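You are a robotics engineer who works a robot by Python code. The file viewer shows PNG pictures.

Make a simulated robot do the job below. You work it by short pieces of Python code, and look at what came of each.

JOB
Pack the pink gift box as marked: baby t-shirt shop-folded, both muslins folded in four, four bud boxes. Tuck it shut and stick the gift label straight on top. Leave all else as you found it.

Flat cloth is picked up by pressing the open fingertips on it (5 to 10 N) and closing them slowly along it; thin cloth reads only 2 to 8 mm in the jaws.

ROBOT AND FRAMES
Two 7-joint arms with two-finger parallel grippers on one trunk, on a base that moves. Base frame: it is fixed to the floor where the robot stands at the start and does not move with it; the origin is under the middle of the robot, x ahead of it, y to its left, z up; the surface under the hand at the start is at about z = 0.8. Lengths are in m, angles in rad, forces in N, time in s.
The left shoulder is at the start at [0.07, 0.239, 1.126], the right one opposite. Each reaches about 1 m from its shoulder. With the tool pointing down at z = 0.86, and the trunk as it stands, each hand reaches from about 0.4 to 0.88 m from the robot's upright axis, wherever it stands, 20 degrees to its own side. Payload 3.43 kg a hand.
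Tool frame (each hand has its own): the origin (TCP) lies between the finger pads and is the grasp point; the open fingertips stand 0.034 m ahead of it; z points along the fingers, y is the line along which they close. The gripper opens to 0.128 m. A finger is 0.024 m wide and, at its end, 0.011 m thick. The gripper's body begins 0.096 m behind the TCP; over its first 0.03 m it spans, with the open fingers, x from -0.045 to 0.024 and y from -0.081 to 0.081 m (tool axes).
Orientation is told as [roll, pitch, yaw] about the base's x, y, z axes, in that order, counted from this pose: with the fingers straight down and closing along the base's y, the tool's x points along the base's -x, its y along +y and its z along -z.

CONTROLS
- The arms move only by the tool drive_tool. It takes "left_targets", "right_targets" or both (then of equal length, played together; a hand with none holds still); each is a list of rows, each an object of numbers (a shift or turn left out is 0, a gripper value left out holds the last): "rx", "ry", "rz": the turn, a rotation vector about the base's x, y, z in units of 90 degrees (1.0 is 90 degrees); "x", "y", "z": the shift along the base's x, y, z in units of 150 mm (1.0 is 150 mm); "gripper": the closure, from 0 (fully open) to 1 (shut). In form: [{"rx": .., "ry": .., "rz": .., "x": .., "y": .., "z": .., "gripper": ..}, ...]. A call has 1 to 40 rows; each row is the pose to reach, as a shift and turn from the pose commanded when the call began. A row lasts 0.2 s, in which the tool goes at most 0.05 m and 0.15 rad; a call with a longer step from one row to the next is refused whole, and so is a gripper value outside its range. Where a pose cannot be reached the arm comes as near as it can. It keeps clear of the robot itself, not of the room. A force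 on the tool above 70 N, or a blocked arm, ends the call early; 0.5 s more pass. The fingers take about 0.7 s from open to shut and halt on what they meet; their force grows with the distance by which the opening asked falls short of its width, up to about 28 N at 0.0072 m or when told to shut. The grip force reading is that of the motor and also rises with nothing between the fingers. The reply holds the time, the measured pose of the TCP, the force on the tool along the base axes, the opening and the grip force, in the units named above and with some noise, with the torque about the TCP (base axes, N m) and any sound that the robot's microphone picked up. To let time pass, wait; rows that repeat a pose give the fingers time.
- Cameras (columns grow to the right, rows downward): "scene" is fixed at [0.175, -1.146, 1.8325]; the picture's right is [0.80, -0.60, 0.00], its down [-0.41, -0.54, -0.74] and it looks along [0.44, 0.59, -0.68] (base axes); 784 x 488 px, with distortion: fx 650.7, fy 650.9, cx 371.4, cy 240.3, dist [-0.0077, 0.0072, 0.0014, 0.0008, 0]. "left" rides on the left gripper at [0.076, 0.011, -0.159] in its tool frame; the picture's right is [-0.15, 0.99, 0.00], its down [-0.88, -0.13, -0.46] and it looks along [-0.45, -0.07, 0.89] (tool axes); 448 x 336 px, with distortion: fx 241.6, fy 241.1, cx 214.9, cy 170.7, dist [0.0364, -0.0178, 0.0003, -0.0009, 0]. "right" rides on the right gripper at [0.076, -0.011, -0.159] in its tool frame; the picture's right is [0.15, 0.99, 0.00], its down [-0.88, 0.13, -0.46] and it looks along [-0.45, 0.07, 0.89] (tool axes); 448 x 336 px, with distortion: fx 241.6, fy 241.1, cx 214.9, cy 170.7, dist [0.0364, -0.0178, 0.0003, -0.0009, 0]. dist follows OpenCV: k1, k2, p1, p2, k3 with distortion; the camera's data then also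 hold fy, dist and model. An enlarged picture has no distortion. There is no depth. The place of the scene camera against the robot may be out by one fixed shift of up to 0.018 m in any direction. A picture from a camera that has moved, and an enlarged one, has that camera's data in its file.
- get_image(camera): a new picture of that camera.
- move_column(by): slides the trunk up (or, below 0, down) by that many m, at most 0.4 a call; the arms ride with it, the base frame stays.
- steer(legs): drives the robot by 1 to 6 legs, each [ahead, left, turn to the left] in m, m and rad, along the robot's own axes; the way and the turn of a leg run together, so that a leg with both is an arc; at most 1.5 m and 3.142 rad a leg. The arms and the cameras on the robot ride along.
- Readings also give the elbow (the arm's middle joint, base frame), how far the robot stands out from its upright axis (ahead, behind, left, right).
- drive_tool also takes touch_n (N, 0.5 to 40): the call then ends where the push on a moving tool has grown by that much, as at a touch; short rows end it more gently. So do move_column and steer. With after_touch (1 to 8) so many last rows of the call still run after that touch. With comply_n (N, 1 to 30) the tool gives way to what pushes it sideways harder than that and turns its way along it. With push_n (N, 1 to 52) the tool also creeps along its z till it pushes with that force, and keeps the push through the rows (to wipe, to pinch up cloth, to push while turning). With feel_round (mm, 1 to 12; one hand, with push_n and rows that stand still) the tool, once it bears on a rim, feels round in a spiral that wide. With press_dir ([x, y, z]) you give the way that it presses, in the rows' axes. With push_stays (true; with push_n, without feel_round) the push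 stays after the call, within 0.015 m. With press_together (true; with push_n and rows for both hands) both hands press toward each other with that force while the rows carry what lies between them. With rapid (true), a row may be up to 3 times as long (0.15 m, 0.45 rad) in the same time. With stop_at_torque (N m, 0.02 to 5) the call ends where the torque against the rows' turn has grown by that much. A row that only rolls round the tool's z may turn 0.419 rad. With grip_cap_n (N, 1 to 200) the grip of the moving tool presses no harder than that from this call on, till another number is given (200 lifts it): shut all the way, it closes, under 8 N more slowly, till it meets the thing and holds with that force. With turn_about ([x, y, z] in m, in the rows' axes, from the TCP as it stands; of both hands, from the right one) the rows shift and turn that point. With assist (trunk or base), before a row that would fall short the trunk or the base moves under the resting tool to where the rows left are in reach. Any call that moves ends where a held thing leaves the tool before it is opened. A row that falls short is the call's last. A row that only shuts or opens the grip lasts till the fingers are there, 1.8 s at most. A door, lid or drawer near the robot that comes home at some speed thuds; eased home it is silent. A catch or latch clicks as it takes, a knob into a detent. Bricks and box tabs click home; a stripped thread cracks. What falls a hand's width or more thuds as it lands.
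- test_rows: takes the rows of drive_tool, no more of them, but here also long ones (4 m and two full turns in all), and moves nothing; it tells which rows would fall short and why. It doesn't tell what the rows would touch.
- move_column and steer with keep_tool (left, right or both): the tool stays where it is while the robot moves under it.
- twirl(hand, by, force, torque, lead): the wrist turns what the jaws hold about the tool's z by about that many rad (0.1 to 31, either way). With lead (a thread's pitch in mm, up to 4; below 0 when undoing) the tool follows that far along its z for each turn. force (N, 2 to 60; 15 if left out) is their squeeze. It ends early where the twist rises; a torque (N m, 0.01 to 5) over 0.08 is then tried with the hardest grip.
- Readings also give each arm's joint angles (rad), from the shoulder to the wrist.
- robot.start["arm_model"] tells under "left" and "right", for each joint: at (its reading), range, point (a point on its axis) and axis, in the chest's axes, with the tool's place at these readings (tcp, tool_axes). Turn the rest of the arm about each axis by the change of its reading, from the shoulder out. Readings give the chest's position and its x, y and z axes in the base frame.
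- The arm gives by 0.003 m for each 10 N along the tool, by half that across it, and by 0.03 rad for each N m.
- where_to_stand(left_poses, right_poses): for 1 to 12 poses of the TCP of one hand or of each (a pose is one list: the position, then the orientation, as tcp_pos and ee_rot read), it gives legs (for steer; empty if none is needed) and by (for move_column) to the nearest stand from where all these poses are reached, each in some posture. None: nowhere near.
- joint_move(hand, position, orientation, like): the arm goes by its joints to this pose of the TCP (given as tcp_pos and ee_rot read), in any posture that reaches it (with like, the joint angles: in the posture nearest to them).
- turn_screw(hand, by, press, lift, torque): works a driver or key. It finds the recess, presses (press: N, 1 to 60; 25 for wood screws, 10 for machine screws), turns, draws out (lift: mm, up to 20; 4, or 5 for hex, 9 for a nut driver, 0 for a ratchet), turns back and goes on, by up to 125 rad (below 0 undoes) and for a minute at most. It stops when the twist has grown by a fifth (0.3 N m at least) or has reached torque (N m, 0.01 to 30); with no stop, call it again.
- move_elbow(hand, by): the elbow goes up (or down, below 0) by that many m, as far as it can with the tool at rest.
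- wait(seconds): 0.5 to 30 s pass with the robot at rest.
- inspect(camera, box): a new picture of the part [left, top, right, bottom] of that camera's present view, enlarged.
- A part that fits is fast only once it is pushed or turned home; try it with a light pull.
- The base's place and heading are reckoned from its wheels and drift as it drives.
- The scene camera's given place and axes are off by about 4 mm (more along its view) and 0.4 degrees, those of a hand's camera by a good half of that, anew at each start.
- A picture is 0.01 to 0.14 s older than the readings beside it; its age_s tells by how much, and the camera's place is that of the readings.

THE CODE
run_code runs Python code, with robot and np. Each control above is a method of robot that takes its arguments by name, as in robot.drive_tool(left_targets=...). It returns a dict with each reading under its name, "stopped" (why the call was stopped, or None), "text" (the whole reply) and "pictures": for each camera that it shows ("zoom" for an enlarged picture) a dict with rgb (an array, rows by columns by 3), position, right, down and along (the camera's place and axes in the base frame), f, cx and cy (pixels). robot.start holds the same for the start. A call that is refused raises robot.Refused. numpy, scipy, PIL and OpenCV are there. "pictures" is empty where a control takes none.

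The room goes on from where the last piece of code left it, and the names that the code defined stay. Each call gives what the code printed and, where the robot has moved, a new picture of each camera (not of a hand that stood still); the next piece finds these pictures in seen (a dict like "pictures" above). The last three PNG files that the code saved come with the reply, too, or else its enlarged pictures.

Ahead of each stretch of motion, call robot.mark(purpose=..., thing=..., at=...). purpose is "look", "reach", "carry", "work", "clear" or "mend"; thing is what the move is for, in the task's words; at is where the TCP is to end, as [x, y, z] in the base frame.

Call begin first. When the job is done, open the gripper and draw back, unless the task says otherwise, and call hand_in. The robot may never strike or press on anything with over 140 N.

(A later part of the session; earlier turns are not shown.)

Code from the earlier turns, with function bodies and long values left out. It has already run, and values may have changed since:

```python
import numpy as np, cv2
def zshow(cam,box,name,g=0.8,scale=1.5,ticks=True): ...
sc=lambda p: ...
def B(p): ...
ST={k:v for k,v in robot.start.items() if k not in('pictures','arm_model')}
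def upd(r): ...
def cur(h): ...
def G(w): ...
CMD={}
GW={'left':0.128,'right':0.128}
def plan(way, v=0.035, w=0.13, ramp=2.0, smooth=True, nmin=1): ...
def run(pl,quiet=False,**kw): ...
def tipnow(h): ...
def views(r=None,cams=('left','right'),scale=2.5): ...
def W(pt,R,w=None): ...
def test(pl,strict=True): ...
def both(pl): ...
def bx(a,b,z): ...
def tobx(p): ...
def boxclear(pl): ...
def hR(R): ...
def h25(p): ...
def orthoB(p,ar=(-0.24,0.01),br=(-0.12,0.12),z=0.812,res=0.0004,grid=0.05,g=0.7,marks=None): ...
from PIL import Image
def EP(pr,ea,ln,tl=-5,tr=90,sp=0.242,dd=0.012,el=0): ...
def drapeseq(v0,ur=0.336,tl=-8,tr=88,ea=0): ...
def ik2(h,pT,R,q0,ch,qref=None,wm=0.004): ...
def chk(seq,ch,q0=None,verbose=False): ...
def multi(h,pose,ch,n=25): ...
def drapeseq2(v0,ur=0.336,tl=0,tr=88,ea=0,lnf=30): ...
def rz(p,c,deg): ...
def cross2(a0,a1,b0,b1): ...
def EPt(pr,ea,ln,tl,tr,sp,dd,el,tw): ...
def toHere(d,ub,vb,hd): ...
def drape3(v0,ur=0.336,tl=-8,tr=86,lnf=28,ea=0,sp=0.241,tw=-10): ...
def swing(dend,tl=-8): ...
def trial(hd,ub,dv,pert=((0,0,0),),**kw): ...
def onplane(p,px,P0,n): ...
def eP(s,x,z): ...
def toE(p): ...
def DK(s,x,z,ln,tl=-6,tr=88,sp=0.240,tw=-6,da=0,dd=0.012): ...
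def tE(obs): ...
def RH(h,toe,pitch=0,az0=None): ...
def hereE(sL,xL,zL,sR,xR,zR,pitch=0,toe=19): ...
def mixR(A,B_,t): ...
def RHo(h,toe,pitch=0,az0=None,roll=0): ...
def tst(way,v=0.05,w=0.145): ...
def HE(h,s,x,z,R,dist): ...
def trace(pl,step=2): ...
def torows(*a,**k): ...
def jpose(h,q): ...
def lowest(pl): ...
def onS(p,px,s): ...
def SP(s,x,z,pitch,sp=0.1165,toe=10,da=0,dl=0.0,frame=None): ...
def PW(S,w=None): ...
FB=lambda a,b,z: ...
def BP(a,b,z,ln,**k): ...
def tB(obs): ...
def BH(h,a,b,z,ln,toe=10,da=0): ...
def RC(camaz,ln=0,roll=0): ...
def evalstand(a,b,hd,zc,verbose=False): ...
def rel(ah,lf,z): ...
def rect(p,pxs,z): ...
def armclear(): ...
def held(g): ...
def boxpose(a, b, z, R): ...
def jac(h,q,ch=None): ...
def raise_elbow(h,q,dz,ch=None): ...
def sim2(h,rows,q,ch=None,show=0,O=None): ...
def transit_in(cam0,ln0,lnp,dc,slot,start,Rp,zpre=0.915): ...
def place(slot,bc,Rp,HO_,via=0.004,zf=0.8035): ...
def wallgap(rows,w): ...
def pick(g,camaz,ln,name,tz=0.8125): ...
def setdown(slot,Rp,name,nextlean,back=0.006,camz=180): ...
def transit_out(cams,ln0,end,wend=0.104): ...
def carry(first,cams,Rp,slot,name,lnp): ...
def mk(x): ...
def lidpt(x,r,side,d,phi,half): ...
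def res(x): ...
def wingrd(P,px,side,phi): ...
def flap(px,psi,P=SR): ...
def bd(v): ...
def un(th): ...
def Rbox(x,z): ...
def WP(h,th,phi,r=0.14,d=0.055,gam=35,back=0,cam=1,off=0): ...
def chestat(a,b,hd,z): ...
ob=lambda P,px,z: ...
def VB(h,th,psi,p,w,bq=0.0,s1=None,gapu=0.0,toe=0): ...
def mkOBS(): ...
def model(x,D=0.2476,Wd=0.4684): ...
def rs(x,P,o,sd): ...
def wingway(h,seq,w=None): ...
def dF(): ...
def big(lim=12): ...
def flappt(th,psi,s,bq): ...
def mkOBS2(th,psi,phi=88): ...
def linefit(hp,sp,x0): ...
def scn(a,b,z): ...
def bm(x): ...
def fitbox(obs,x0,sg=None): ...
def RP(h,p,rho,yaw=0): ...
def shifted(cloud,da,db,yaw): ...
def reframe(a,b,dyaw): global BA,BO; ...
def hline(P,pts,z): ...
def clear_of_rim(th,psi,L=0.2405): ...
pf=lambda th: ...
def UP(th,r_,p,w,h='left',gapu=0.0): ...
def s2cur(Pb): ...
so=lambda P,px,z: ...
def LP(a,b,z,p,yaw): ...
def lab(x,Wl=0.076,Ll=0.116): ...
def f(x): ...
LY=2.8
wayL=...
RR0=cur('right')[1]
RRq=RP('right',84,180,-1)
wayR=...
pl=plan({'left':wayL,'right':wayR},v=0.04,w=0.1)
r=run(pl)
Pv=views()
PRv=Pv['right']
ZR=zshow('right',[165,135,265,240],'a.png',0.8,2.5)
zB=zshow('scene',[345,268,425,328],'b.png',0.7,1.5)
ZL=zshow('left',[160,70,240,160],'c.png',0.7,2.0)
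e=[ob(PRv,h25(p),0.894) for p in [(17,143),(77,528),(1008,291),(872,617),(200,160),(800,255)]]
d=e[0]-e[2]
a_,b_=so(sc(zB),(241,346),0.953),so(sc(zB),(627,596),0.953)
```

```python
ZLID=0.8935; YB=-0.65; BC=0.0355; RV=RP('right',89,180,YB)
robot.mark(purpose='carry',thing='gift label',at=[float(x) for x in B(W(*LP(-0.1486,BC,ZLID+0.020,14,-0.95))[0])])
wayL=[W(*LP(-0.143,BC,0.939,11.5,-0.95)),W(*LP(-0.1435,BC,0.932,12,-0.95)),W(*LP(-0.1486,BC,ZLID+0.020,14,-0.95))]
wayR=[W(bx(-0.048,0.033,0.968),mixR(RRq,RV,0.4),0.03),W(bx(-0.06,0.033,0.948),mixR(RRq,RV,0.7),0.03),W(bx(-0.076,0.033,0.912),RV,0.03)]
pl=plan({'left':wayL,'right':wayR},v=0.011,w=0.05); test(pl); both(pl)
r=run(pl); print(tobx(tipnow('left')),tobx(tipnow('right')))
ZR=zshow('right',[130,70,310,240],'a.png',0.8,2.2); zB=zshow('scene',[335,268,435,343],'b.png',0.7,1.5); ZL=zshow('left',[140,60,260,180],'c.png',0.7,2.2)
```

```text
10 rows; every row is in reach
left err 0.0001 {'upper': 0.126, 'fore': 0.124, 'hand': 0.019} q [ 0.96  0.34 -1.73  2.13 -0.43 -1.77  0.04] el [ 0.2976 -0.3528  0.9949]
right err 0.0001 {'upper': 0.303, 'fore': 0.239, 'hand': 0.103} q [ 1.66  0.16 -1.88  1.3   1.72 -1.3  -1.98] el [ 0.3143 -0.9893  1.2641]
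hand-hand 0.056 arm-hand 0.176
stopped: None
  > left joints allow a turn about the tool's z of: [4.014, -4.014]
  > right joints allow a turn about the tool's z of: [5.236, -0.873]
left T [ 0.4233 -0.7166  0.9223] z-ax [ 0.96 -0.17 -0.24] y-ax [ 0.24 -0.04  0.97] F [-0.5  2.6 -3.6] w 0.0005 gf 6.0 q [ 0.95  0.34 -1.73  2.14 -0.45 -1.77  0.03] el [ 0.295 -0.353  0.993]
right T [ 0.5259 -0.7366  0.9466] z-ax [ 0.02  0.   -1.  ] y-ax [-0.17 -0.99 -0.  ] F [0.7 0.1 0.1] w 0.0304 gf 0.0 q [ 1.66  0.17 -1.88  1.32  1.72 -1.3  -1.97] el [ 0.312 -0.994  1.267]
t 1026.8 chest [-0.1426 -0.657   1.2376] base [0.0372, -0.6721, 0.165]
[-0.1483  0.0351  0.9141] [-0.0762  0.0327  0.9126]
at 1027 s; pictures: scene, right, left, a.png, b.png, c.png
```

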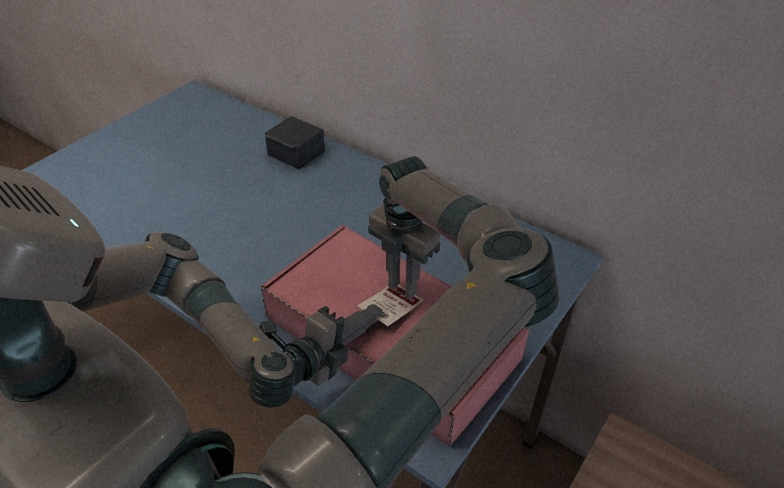

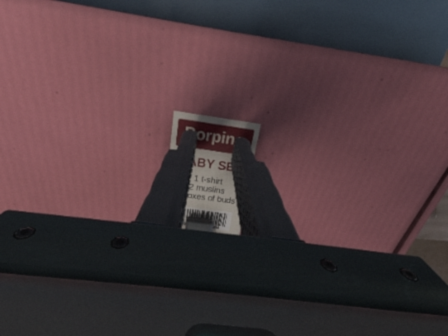

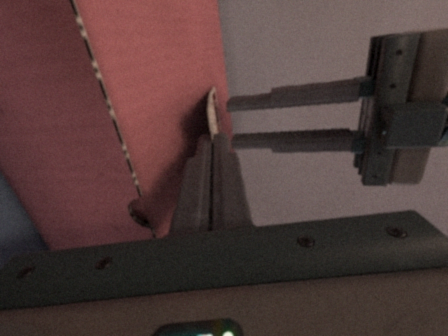

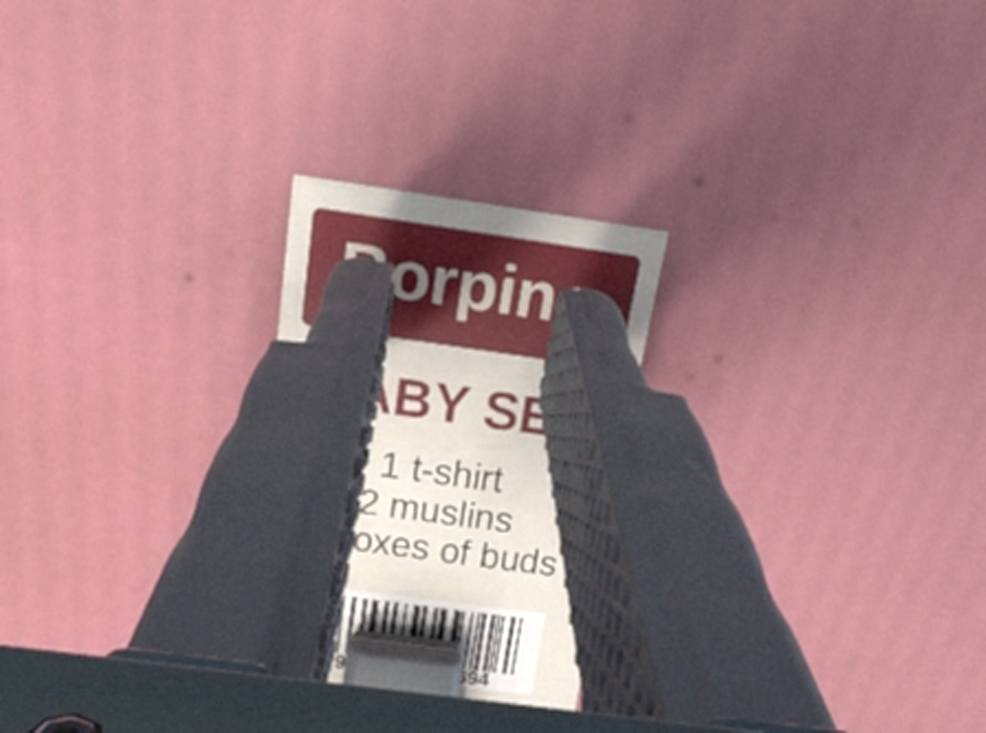

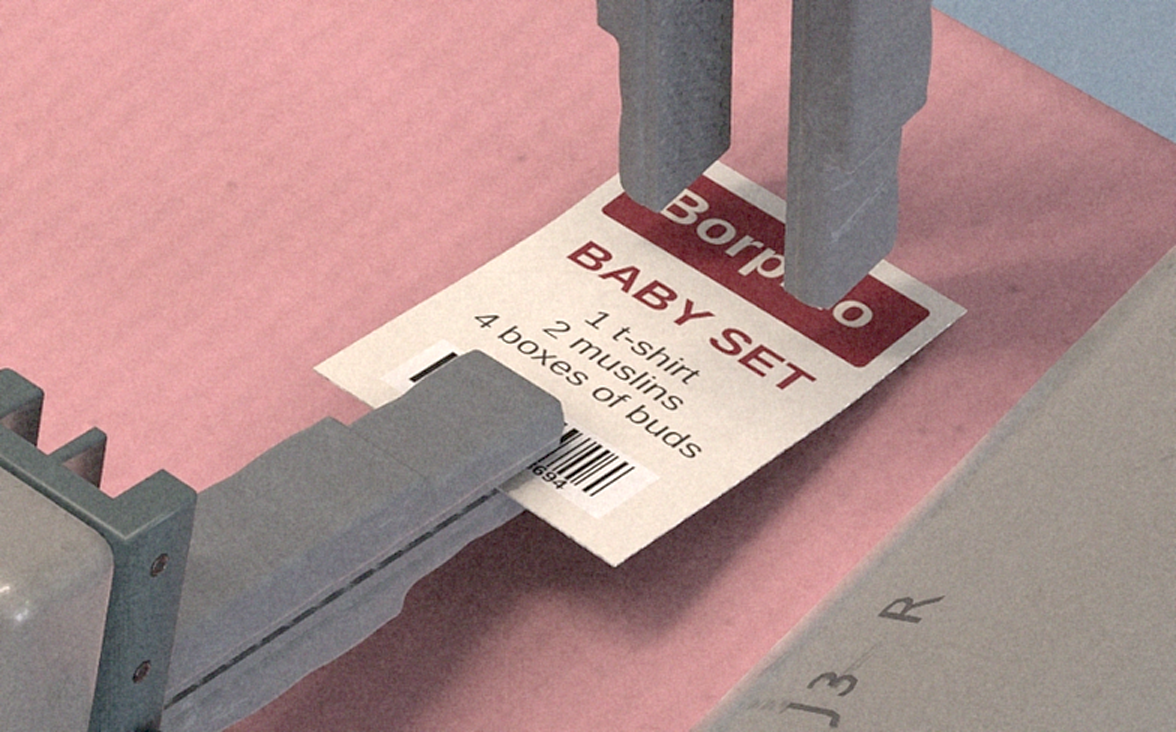

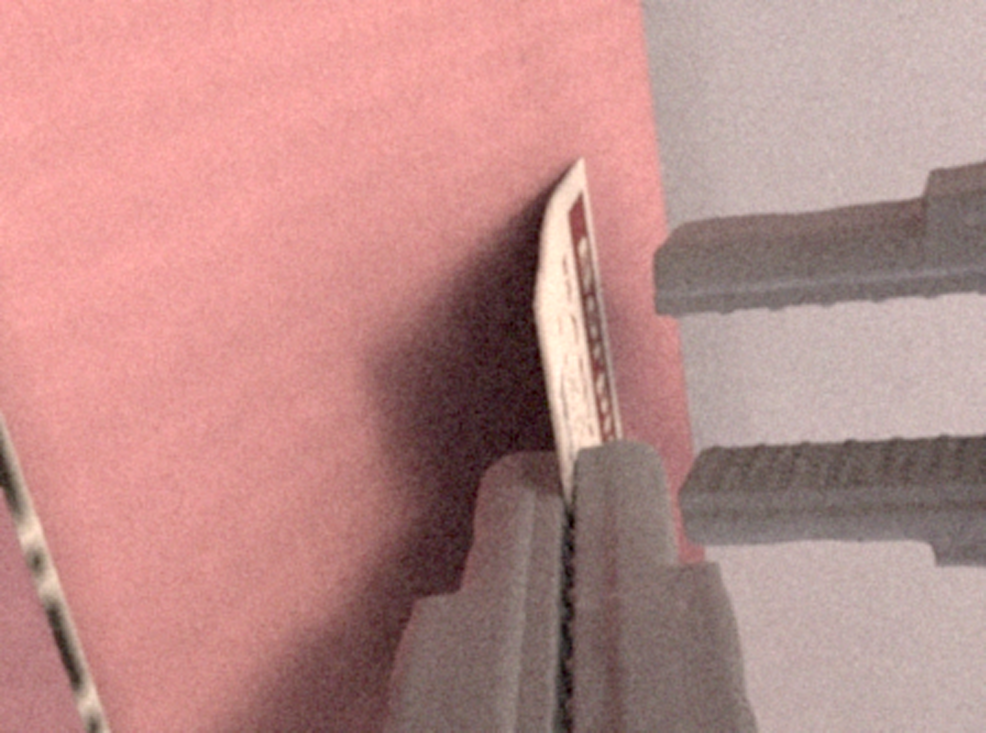

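```python
a_,b_=ob(ZR,(294,175),0.894),ob(ZR,(668,232),0.894); ang=np.degrees(np.arctan2(-(a_-b_)[0],(a_-b_)[1])); print(a_,b_,(a_+b_)/2,ang,np.linalg.norm(a_-b_))
assert abs(ang-YB)<1.5
robot.mark(purpose='work',thing='gift label',at=[float(x) for x in B(W(bx(-0.076,0.033,ZLID),RV)[0])])
F0={h:(np.array(ST[h+'_force']),np.array(ST[h+'_ft_torque'])) for h in('left','right')}
p0=B(W(bx(-0.076,0.033,0.912),RV)[0])
pl={'right':[(B(W(bx(-0.076,0.033,z),RV)[0]),RV,0.03) for z in (0.907,0.902,0.898,0.896,0.895,0.894,0.893,0.892,0.891,0.890)]}
r=run(pl,touch_n=4); print(dF(),tobx(tipnow('right')))
zB=zshow('scene',[335,268,435,343],'b.png',0.7,1.5); ZL=zshow('left',[140,60,260,180],'c.png',0.7,2.2)
```

```text
[-0.0541  0.0707  0.894 ] [-0.0553 -0.0073  0.894 ] [-0.0547  0.0317  0.894 ] -0.8814039965821375 0.07800923022309604
stopped: stopped in row 7 (right hand): the force on the tool changed by as much as was asked; the commanded pose now lies on the row's line, as far along as the tool got
  > right joints allow a turn about the tool's z of: [5.236, -0.873]
  > stopped in row 7 (right hand): the force on the tool changed by as much as was asked; the commanded pose now lies on the row's line, as far along as the tool got
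left T [ 0.4232 -0.7167  0.9222] z-ax [ 0.96 -0.17 -0.24] y-ax [ 0.24 -0.04  0.97] F [-0.5  2.5 -3.8] w 0.0005 gf 6.0 q [ 0.96  0.34 -1.74  2.14 -0.44 -1.78  0.04] el [ 0.298 -0.355  0.997]
right T [ 0.526  -0.7367  0.9299] z-ax [ 0.02  0.   -1.  ] y-ax [-0.17 -0.99 -0.  ] F [0.4 0.4 0.4] w 0.0304 gf 0.1 q [ 1.65  0.16 -1.9   1.31  1.71 -1.27 -1.97] el [ 0.313 -0.991  1.26 ]
t 1028.7 chest [-0.1426 -0.657   1.2375] base [0.0372, -0.6721, 0.165]
{'left': (array([-0. , -0.1, -0.2]), array([ 0.02, -0.04,  0.04])), 'right': (array([-0.3,  0.2,  0.3]), array([-0.06, -0.05, -0.01]))} [-0.0761  0.0325  0.8959]
at 1029 s; pictures: scene, right, b.png, c.png
```

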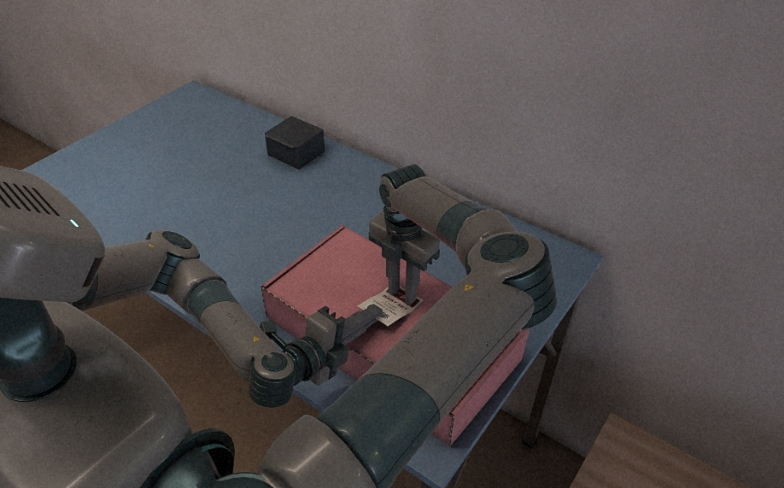

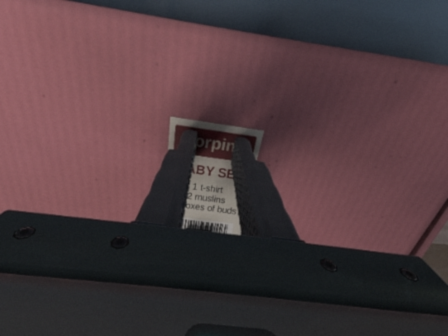

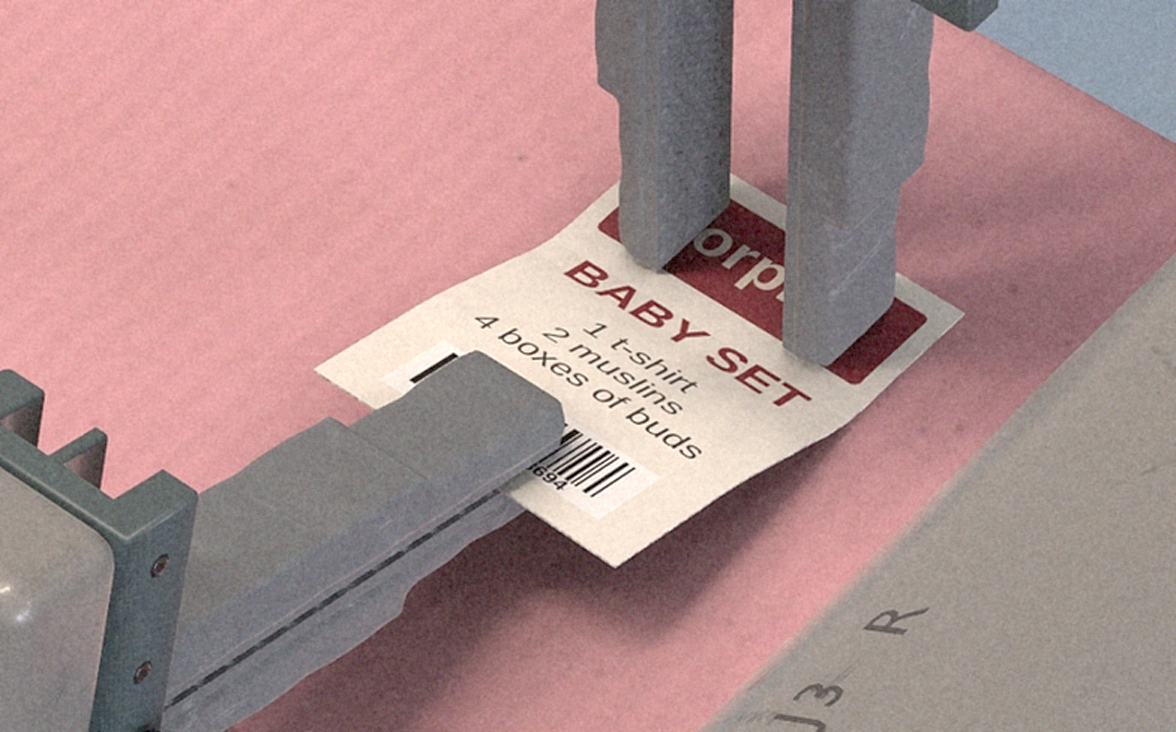

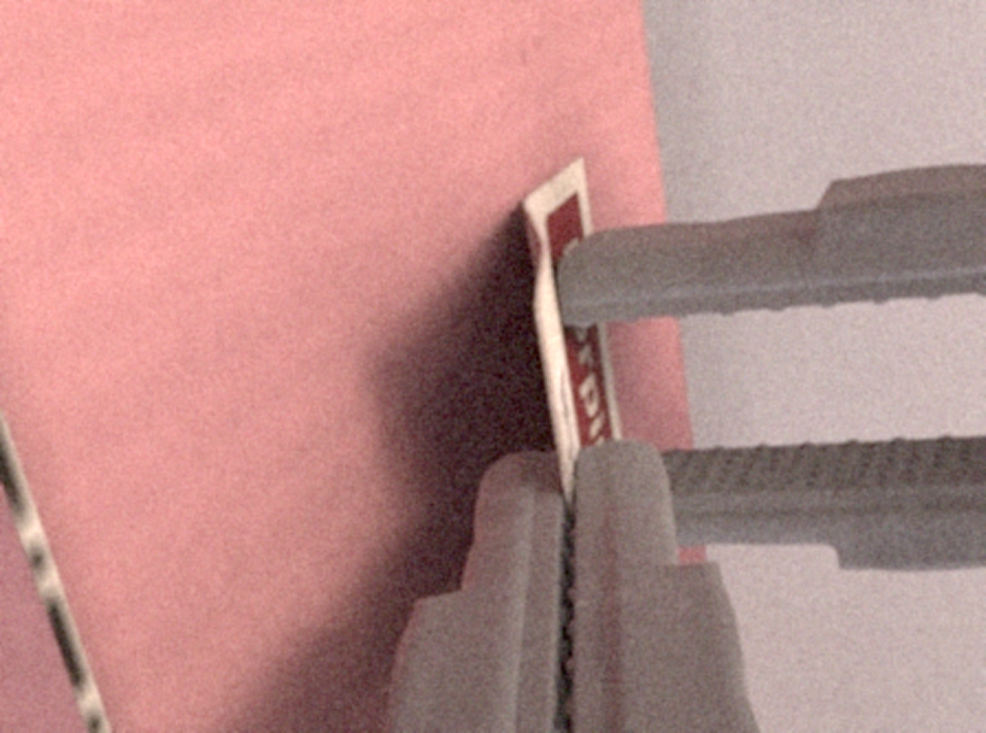

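```python
r=upd(robot.drive_tool(right_targets=[{}]*4,push_n=5,push_stays=True)); CMD.pop('right',None); print(r['stopped'],dF(),tobx(tipnow('right')),[l for l in r['text'].split('\n') if not l.startswith(('time','left','right_','trunk','robot x','stands','chest'))])
robot.mark(purpose='clear',thing='gift label',at=[float(x) for x in B(W(*LP(-0.21,BC+0.02,0.935,16,-0.95))[0])])
r=upd(robot.drive_tool(left_targets=[{'gripper':G(0.014)}])); GW['left']=0.014; print(r['stopped'],dF(),ST['left_grip_width'])
pl=plan({'left':[W(*LP(-0.17,BC,ZLID+0.0225,14,-0.95)),W(*LP(-0.19,BC,ZLID+0.028,14.5,-0.95)),W(*LP(-0.215,BC+0.015,0.935,16,-0.95))]},v=0.014,w=0.05); test(pl)
r=run(pl); print(dF(),tobx(tipnow('right')))
zB=zshow('scene',[335,268,435,343],'b.png',0.7,1.5); ZL=zshow('left',[110,40,290,190],'c.png',0.7,2.2)
```

```text
None {'left': (array([ 0.7, -0.7, -0.7]), array([ 0.05, -0.06,  0.1 ])), 'right': (array([-1.4,  1.2,  4.6]), array([-0.23,  0.05,  0.  ]))} [-0.0764  0.0328  0.8945] ["right joints allow a turn about the tool's z of: [5.236, -0.873]"]
None {'left': (array([-0.1, -0.1, -0.5]), array([ 0.  , -0.07,  0.01])), 'right': (array([-1.2,  0.9,  4.4]), array([-0.2 ,  0.02,  0.  ]))} 0.0145
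8 rows; every row is in reach
stopped: None
  > left joints allow a turn about the tool's z of: [2.967, -3.84]
left T [ 0.3599 -0.6909  0.9453] z-ax [ 0.95 -0.17 -0.27] y-ax [ 0.27 -0.04  0.96] F [-0.5  2.6 -3.6] w 0.0145 gf 0.1 q [ 0.78  0.36 -1.61  2.35 -0.56 -1.88 -0.2 ] el [ 0.25  -0.34   0.943]
right T [ 0.5258 -0.7365  0.9285] z-ax [ 0.02  0.   -1.  ] y-ax [-0.17 -0.98 -0.  ] F [-0.3  1.   5. ] w 0.0304 gf 0.0 q [ 1.64  0.16 -1.9   1.31  1.71 -1.27 -1.97] el [ 0.313 -0.99   1.258]
t 1032.3 chest [-0.1437 -0.6568  1.2368] base [0.0372, -0.6721, 0.165]
{'left': (array([0., 0., 0.]), array([0., 0., 0.])), 'right': (array([-1.1,  0.7,  4.9]), array([-0.21,  0.04,  0.  ]))} [-0.0764  0.0328  0.8945]
at 1032 s; pictures: scene, left, b.png, c.png
```

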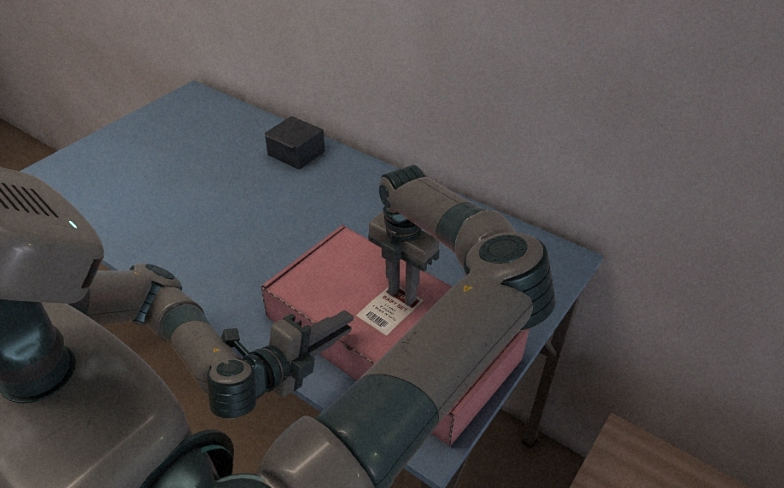

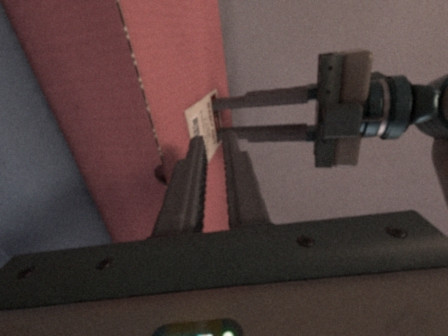

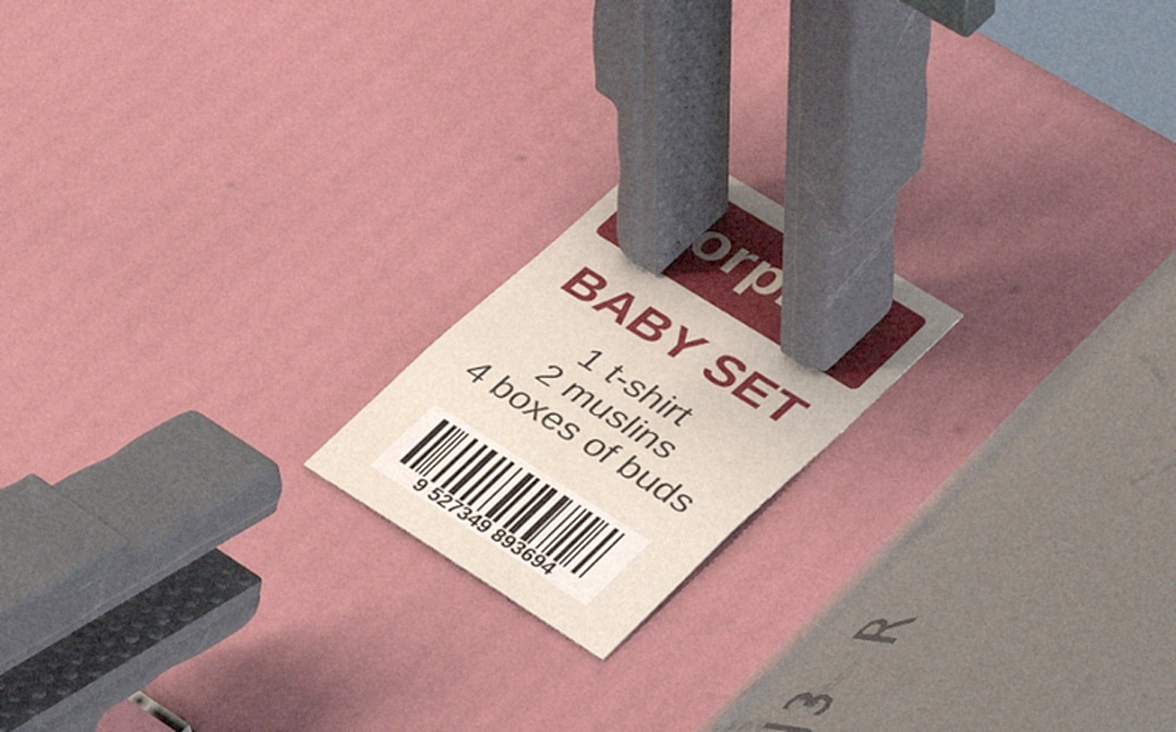

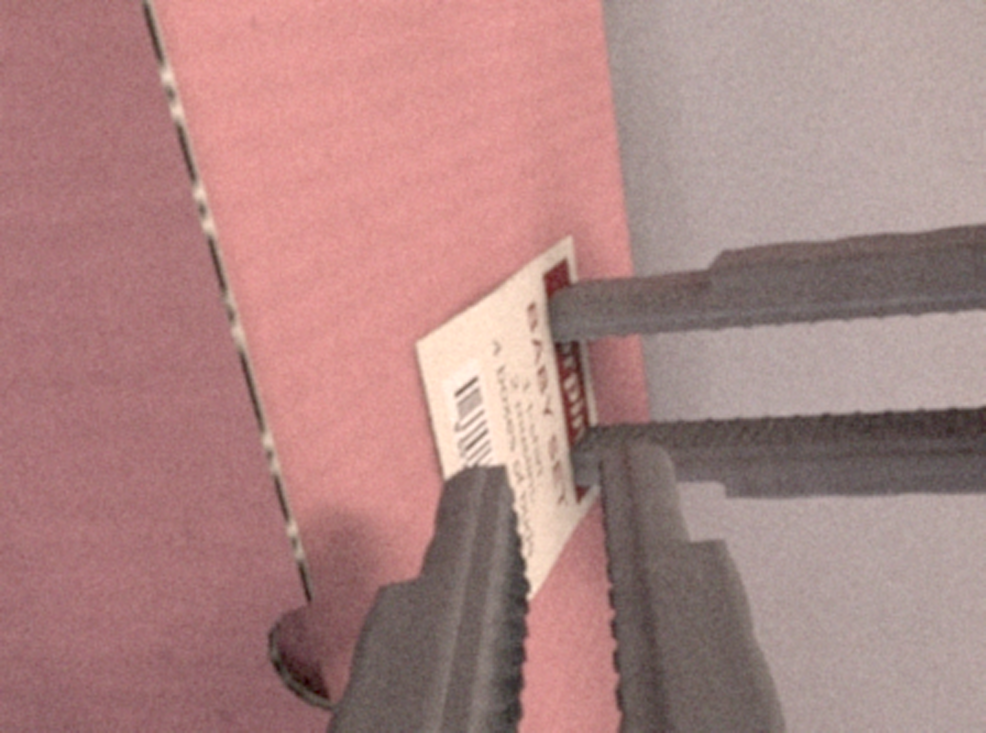

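```python
robot.mark(purpose='work',thing='gift label',at=[float(x) for x in B(W(bx(-0.153,0.033,ZLID),RV)[0])])
ex=lambda r:[l for l in r['text'].split('\n') if not l.startswith(('time','left','right','trunk','robot x','stands','chest'))]
r=upd(robot.drive_tool(right_targets=[{}]*4,push_n=7)); CMD.pop('right',None); print(r['stopped'],dF()['right'][0],tobx(tipnow('right')),ex(r))
for a_ in (-0.114,-0.153):
    t=tobx(tipnow('right')); z0=t[2]
    pl=plan({'right':[W(bx(t[0]-0.002,0.033,z0+0.008),RV),W(bx(a_+0.008,0.033,z0+0.009),RV),W(bx(a_,0.033,z0+0.002),RV)]},v=0.014,w=0.05,ramp=1.0)
    r=run(pl,quiet=True); print(r['stopped'],dF()['right'][0])
    r=upd(robot.drive_tool(right_targets=[{}]*8,push_n=7)); CMD.pop('right',None); print(a_,r['stopped'],dF()['right'][0],tobx(tipnow('right')),ex(r))
    if a_==-0.114: zB=zshow('scene',[335,268,435,343],'a.png',0.7,1.5)
zB=zshow('scene',[335,268,435,343],'b.png',0.7,1.5); ZL=zshow('left',[110,40,290,190],'c.png',0.7,2.2)
```

```text
None [-1.3  0.6  6.6] [-0.0764  0.0328  0.8944] []
None [1.1 0.3 1.3]
-0.114 None [ 0.1 -1.2  6.4] [-0.1136  0.0327  0.8916] []
None [-0.3  0.2  0.1]
-0.153 None [-0.3 -1.9  7.4] [-0.1533  0.0327  0.8902] []
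at 1040 s; pictures: scene, right, a.png, b.png, c.png
```

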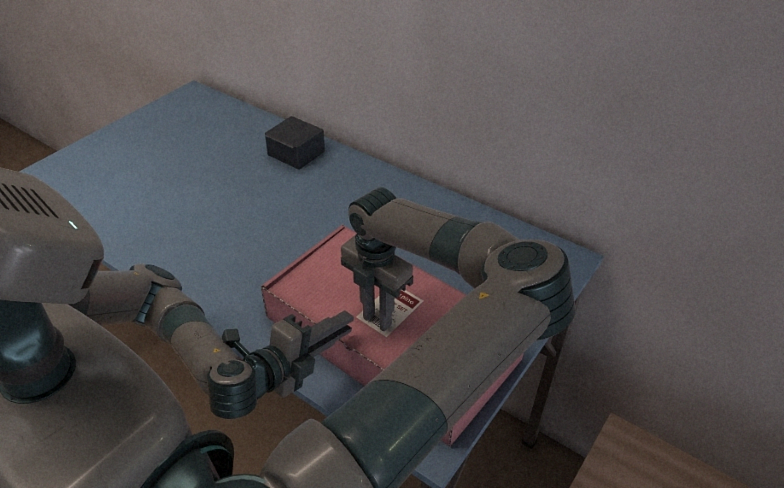

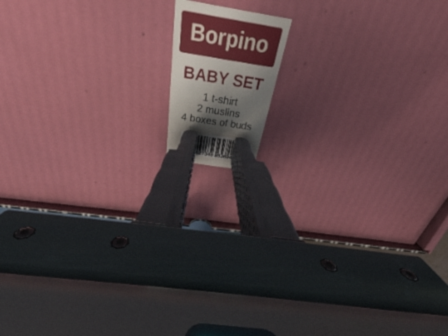

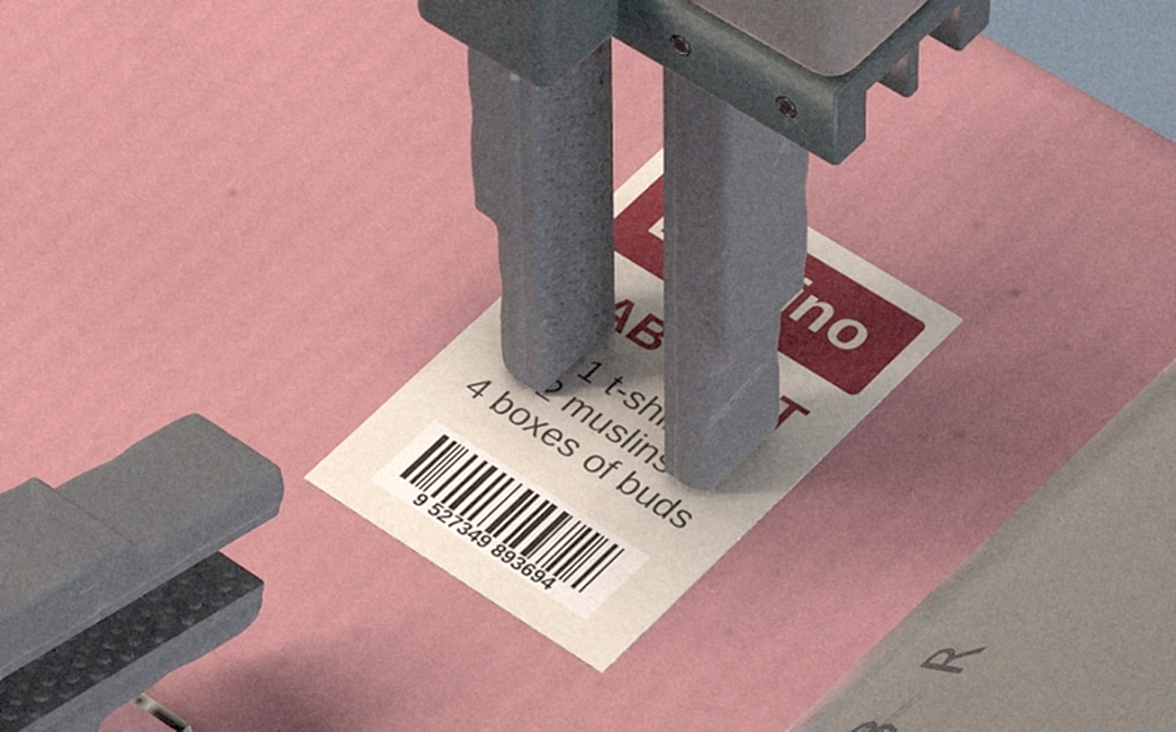

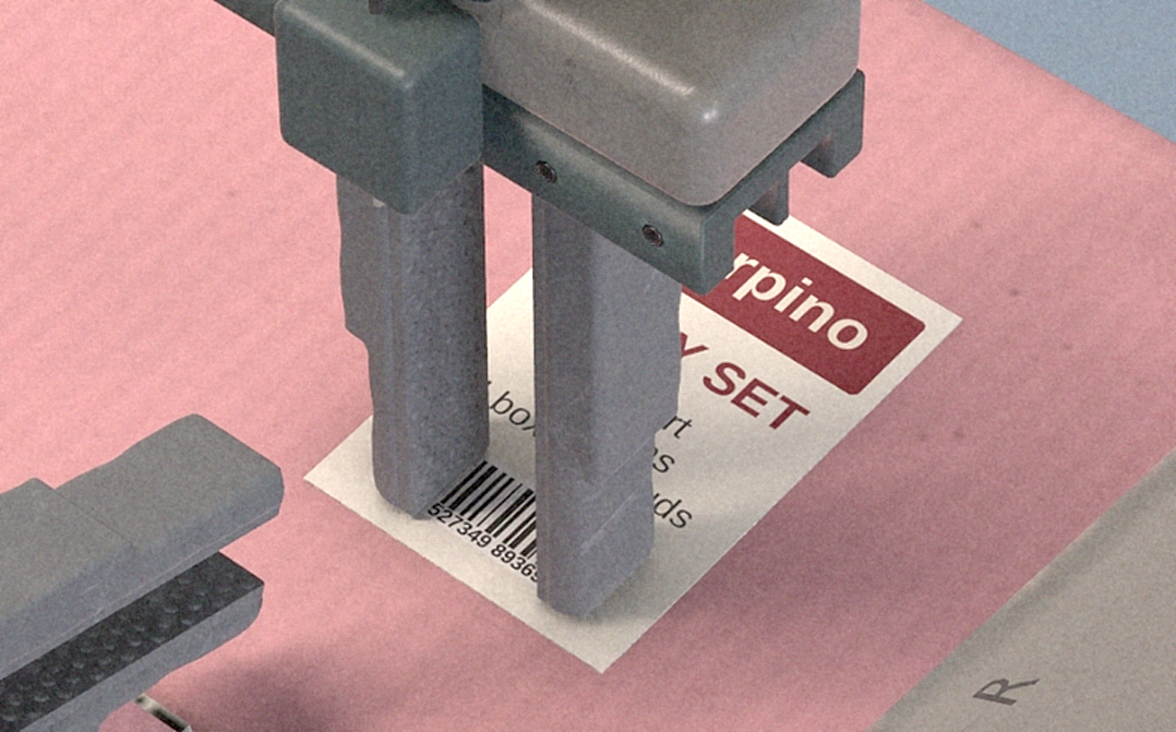

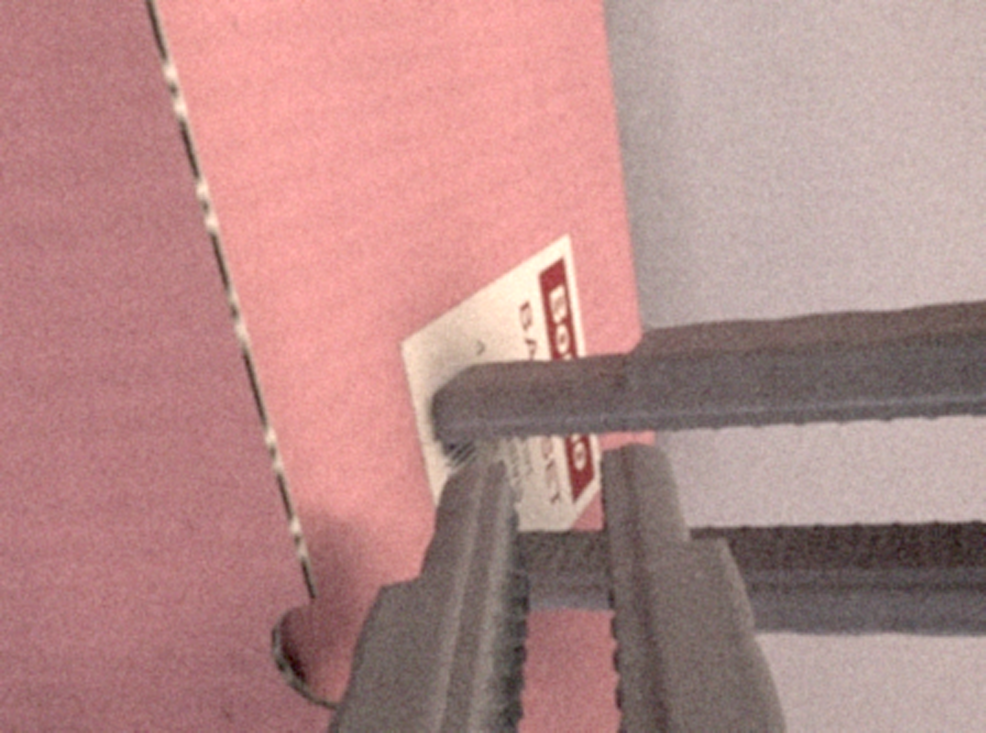

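```python
robot.mark(purpose='clear',thing='gift box',at=[float(x) for x in B(W(bx(-0.10,-0.20,1.10),RV)[0])])
r=upd(robot.move_column(by=0.17)); CMD.clear(); print(r['stopped'],ex(r))
tl=tipnow('left'); RL0=cur('left')[1]
pl=plan({'right':[W(bx(-0.10,-0.20,1.10),RP('right',85,165),0.12)],'left':[W(tl+bd([0,0.04,0.0]),RL0,0.11)]},v=0.04,w=0.1); test(pl); both(pl)
r=run(pl)
r=upd(robot.wait(seconds=3))
Pv=views(cams=('right',)); zA=zshow('scene',[240,200,560,450],'a.png',0.65,1.8)
Image.fromarray(orthoB(Pv['right'],ar=(-0.27,0.04),br=(-0.24,0.30),z=0.892,res=0.0005,grid=0,g=0.8)).save('b.png')
```

```text
None []
9 rows; every row is in reach
right err 0.0001 {'upper': 0.472, 'fore': 0.385, 'hand': 0.249} q [ 1.75  0.68 -1.95  1.72  1.59 -1.25 -1.81] el [ 0.2109 -1.1882  1.4589]
left err 0.0001 {'upper': 0.237, 'fore': 0.254, 'hand': 0.22} q [ 0.78  0.48 -1.6   2.39 -0.55 -1.82 -0.17] el [ 0.2462 -0.2932  1.125 ]
hand-hand 0.045 arm-hand 0.146
stopped: None
  > left joints allow a turn about the tool's z of: [3.142, -3.665]
  > right joints allow a turn about the tool's z of: [4.712, -1.047]
left T [ 0.366  -0.6518  1.1149] z-ax [ 0.95 -0.17 -0.28] y-ax [ 0.27 -0.04  0.96] F [-1.1  2.8 -4. ] w 0.1104 gf 0.0 q [ 0.67  0.47 -1.48  2.4  -0.59 -1.77 -0.27] el [ 0.215 -0.291  1.099]
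right T [ 0.4621 -0.9618  1.1351] z-ax [ 0.09 -0.02 -1.  ] y-ax [-0.41 -0.91 -0.02] F [0.5 0.5 0.3] w 0.1203 gf 0.0 q [ 1.76  0.69 -1.94  1.74  1.59 -1.25 -1.8 ] el [ 0.208 -1.19   1.461]
t 1045.7 chest [-0.143  -0.658   1.4074] base [0.0372, -0.6721, 0.165]
at 1049 s; pictures: scene, right, left, right.png, a.png, b.png
```

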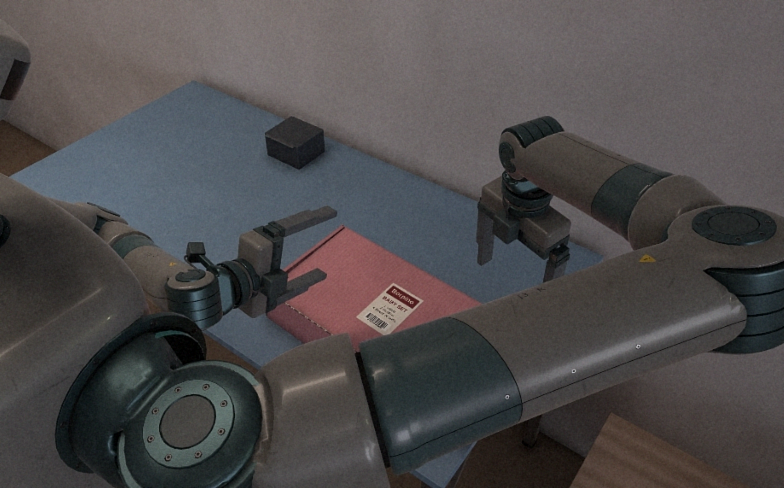

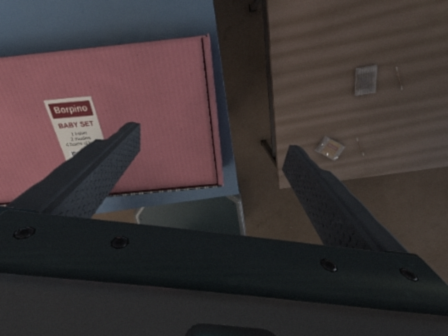

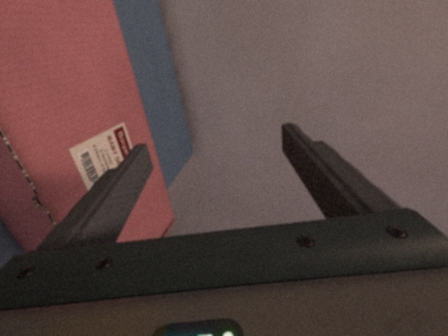

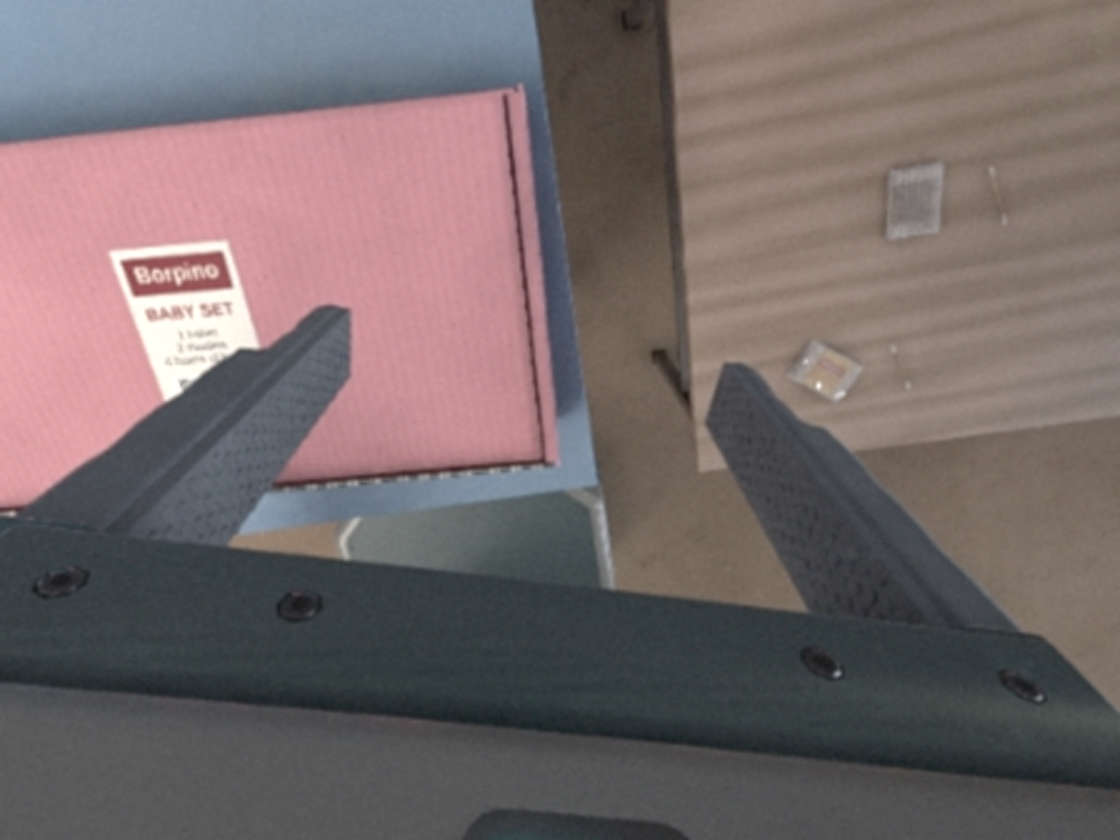

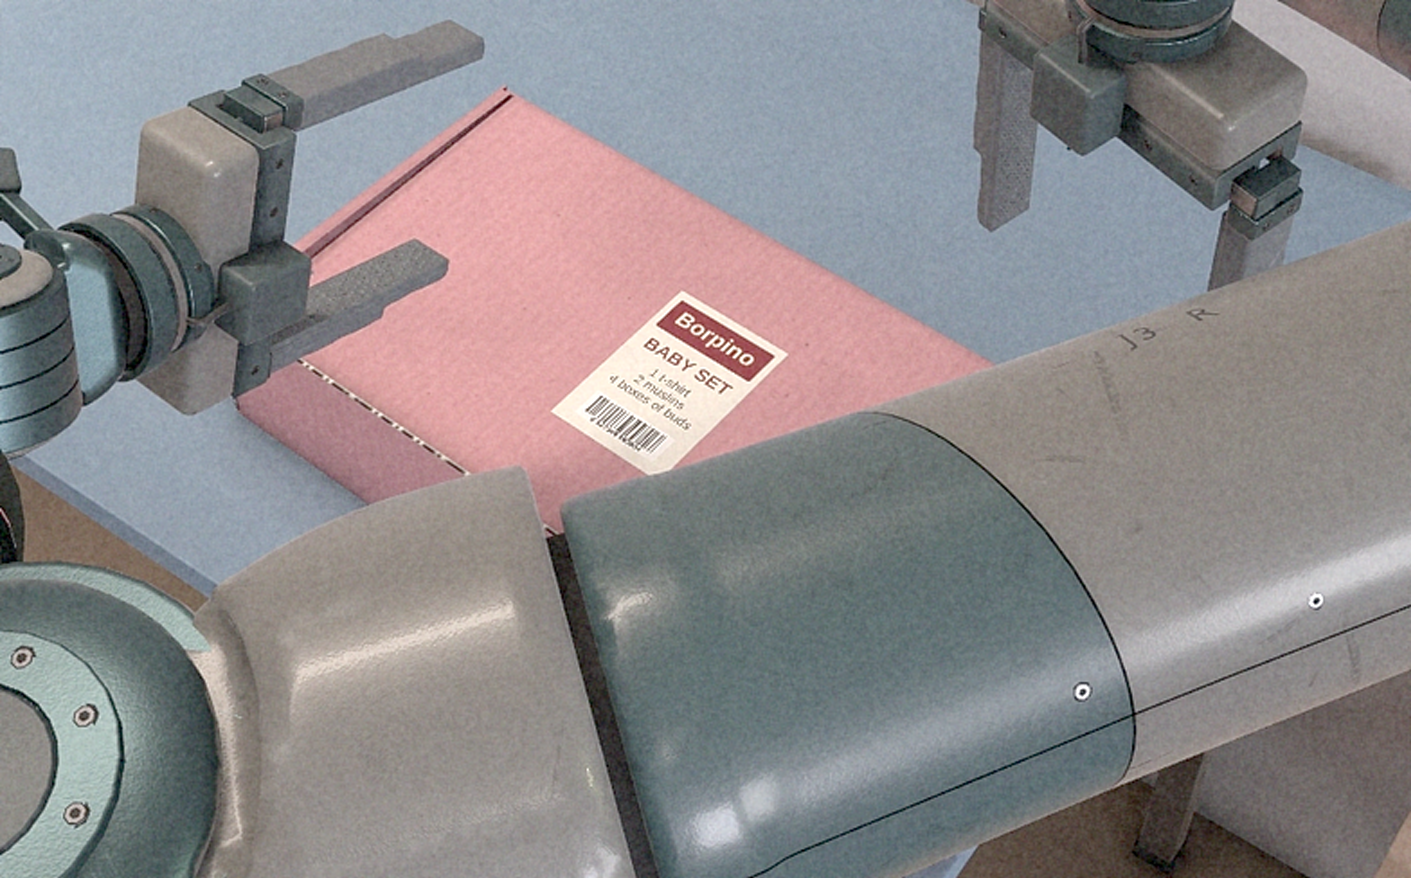

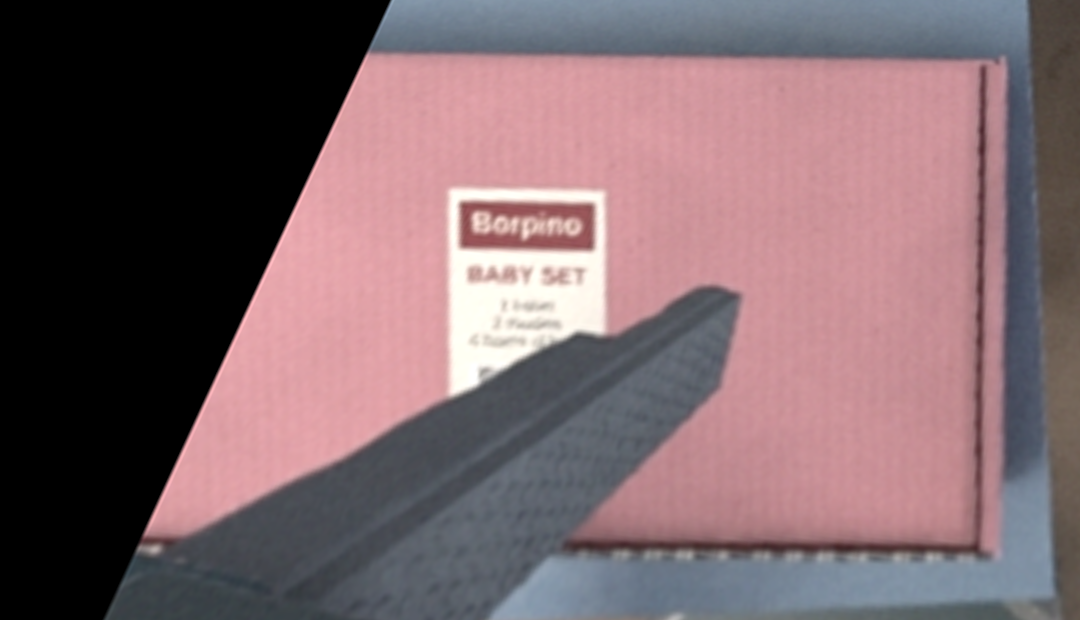

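```python
zB=zshow('scene',[345,275,435,343],'a.png',0.7,1.4); ZL=zshow('left',[0,90,170,240],'b.png',0.7,2.2); ZR=zshow('right',[100,20,260,210],'c.png',0.8,2.2)
PRv=Pv['right']; a_,b_=ob(PRv,h25((110,252)),0.893),ob(PRv,h25((227,241)),0.893); c_,d_=ob(PRv,h25((0,146)),0.894),ob(PRv,h25((500,92)),0.894)
print(np.degrees(np.arctan2(-(a_-b_)[0],(a_-b_)[1])),np.degrees(np.arctan2(-(c_-d_)[0],(c_-d_)[1])),(a_+b_)/2)
```

```text
-0.8951737102110742 -0.6769124037465367 [-0.0553  0.0356  0.893 ]
at 1049 s; pictures: a.png, b.png, c.png
```

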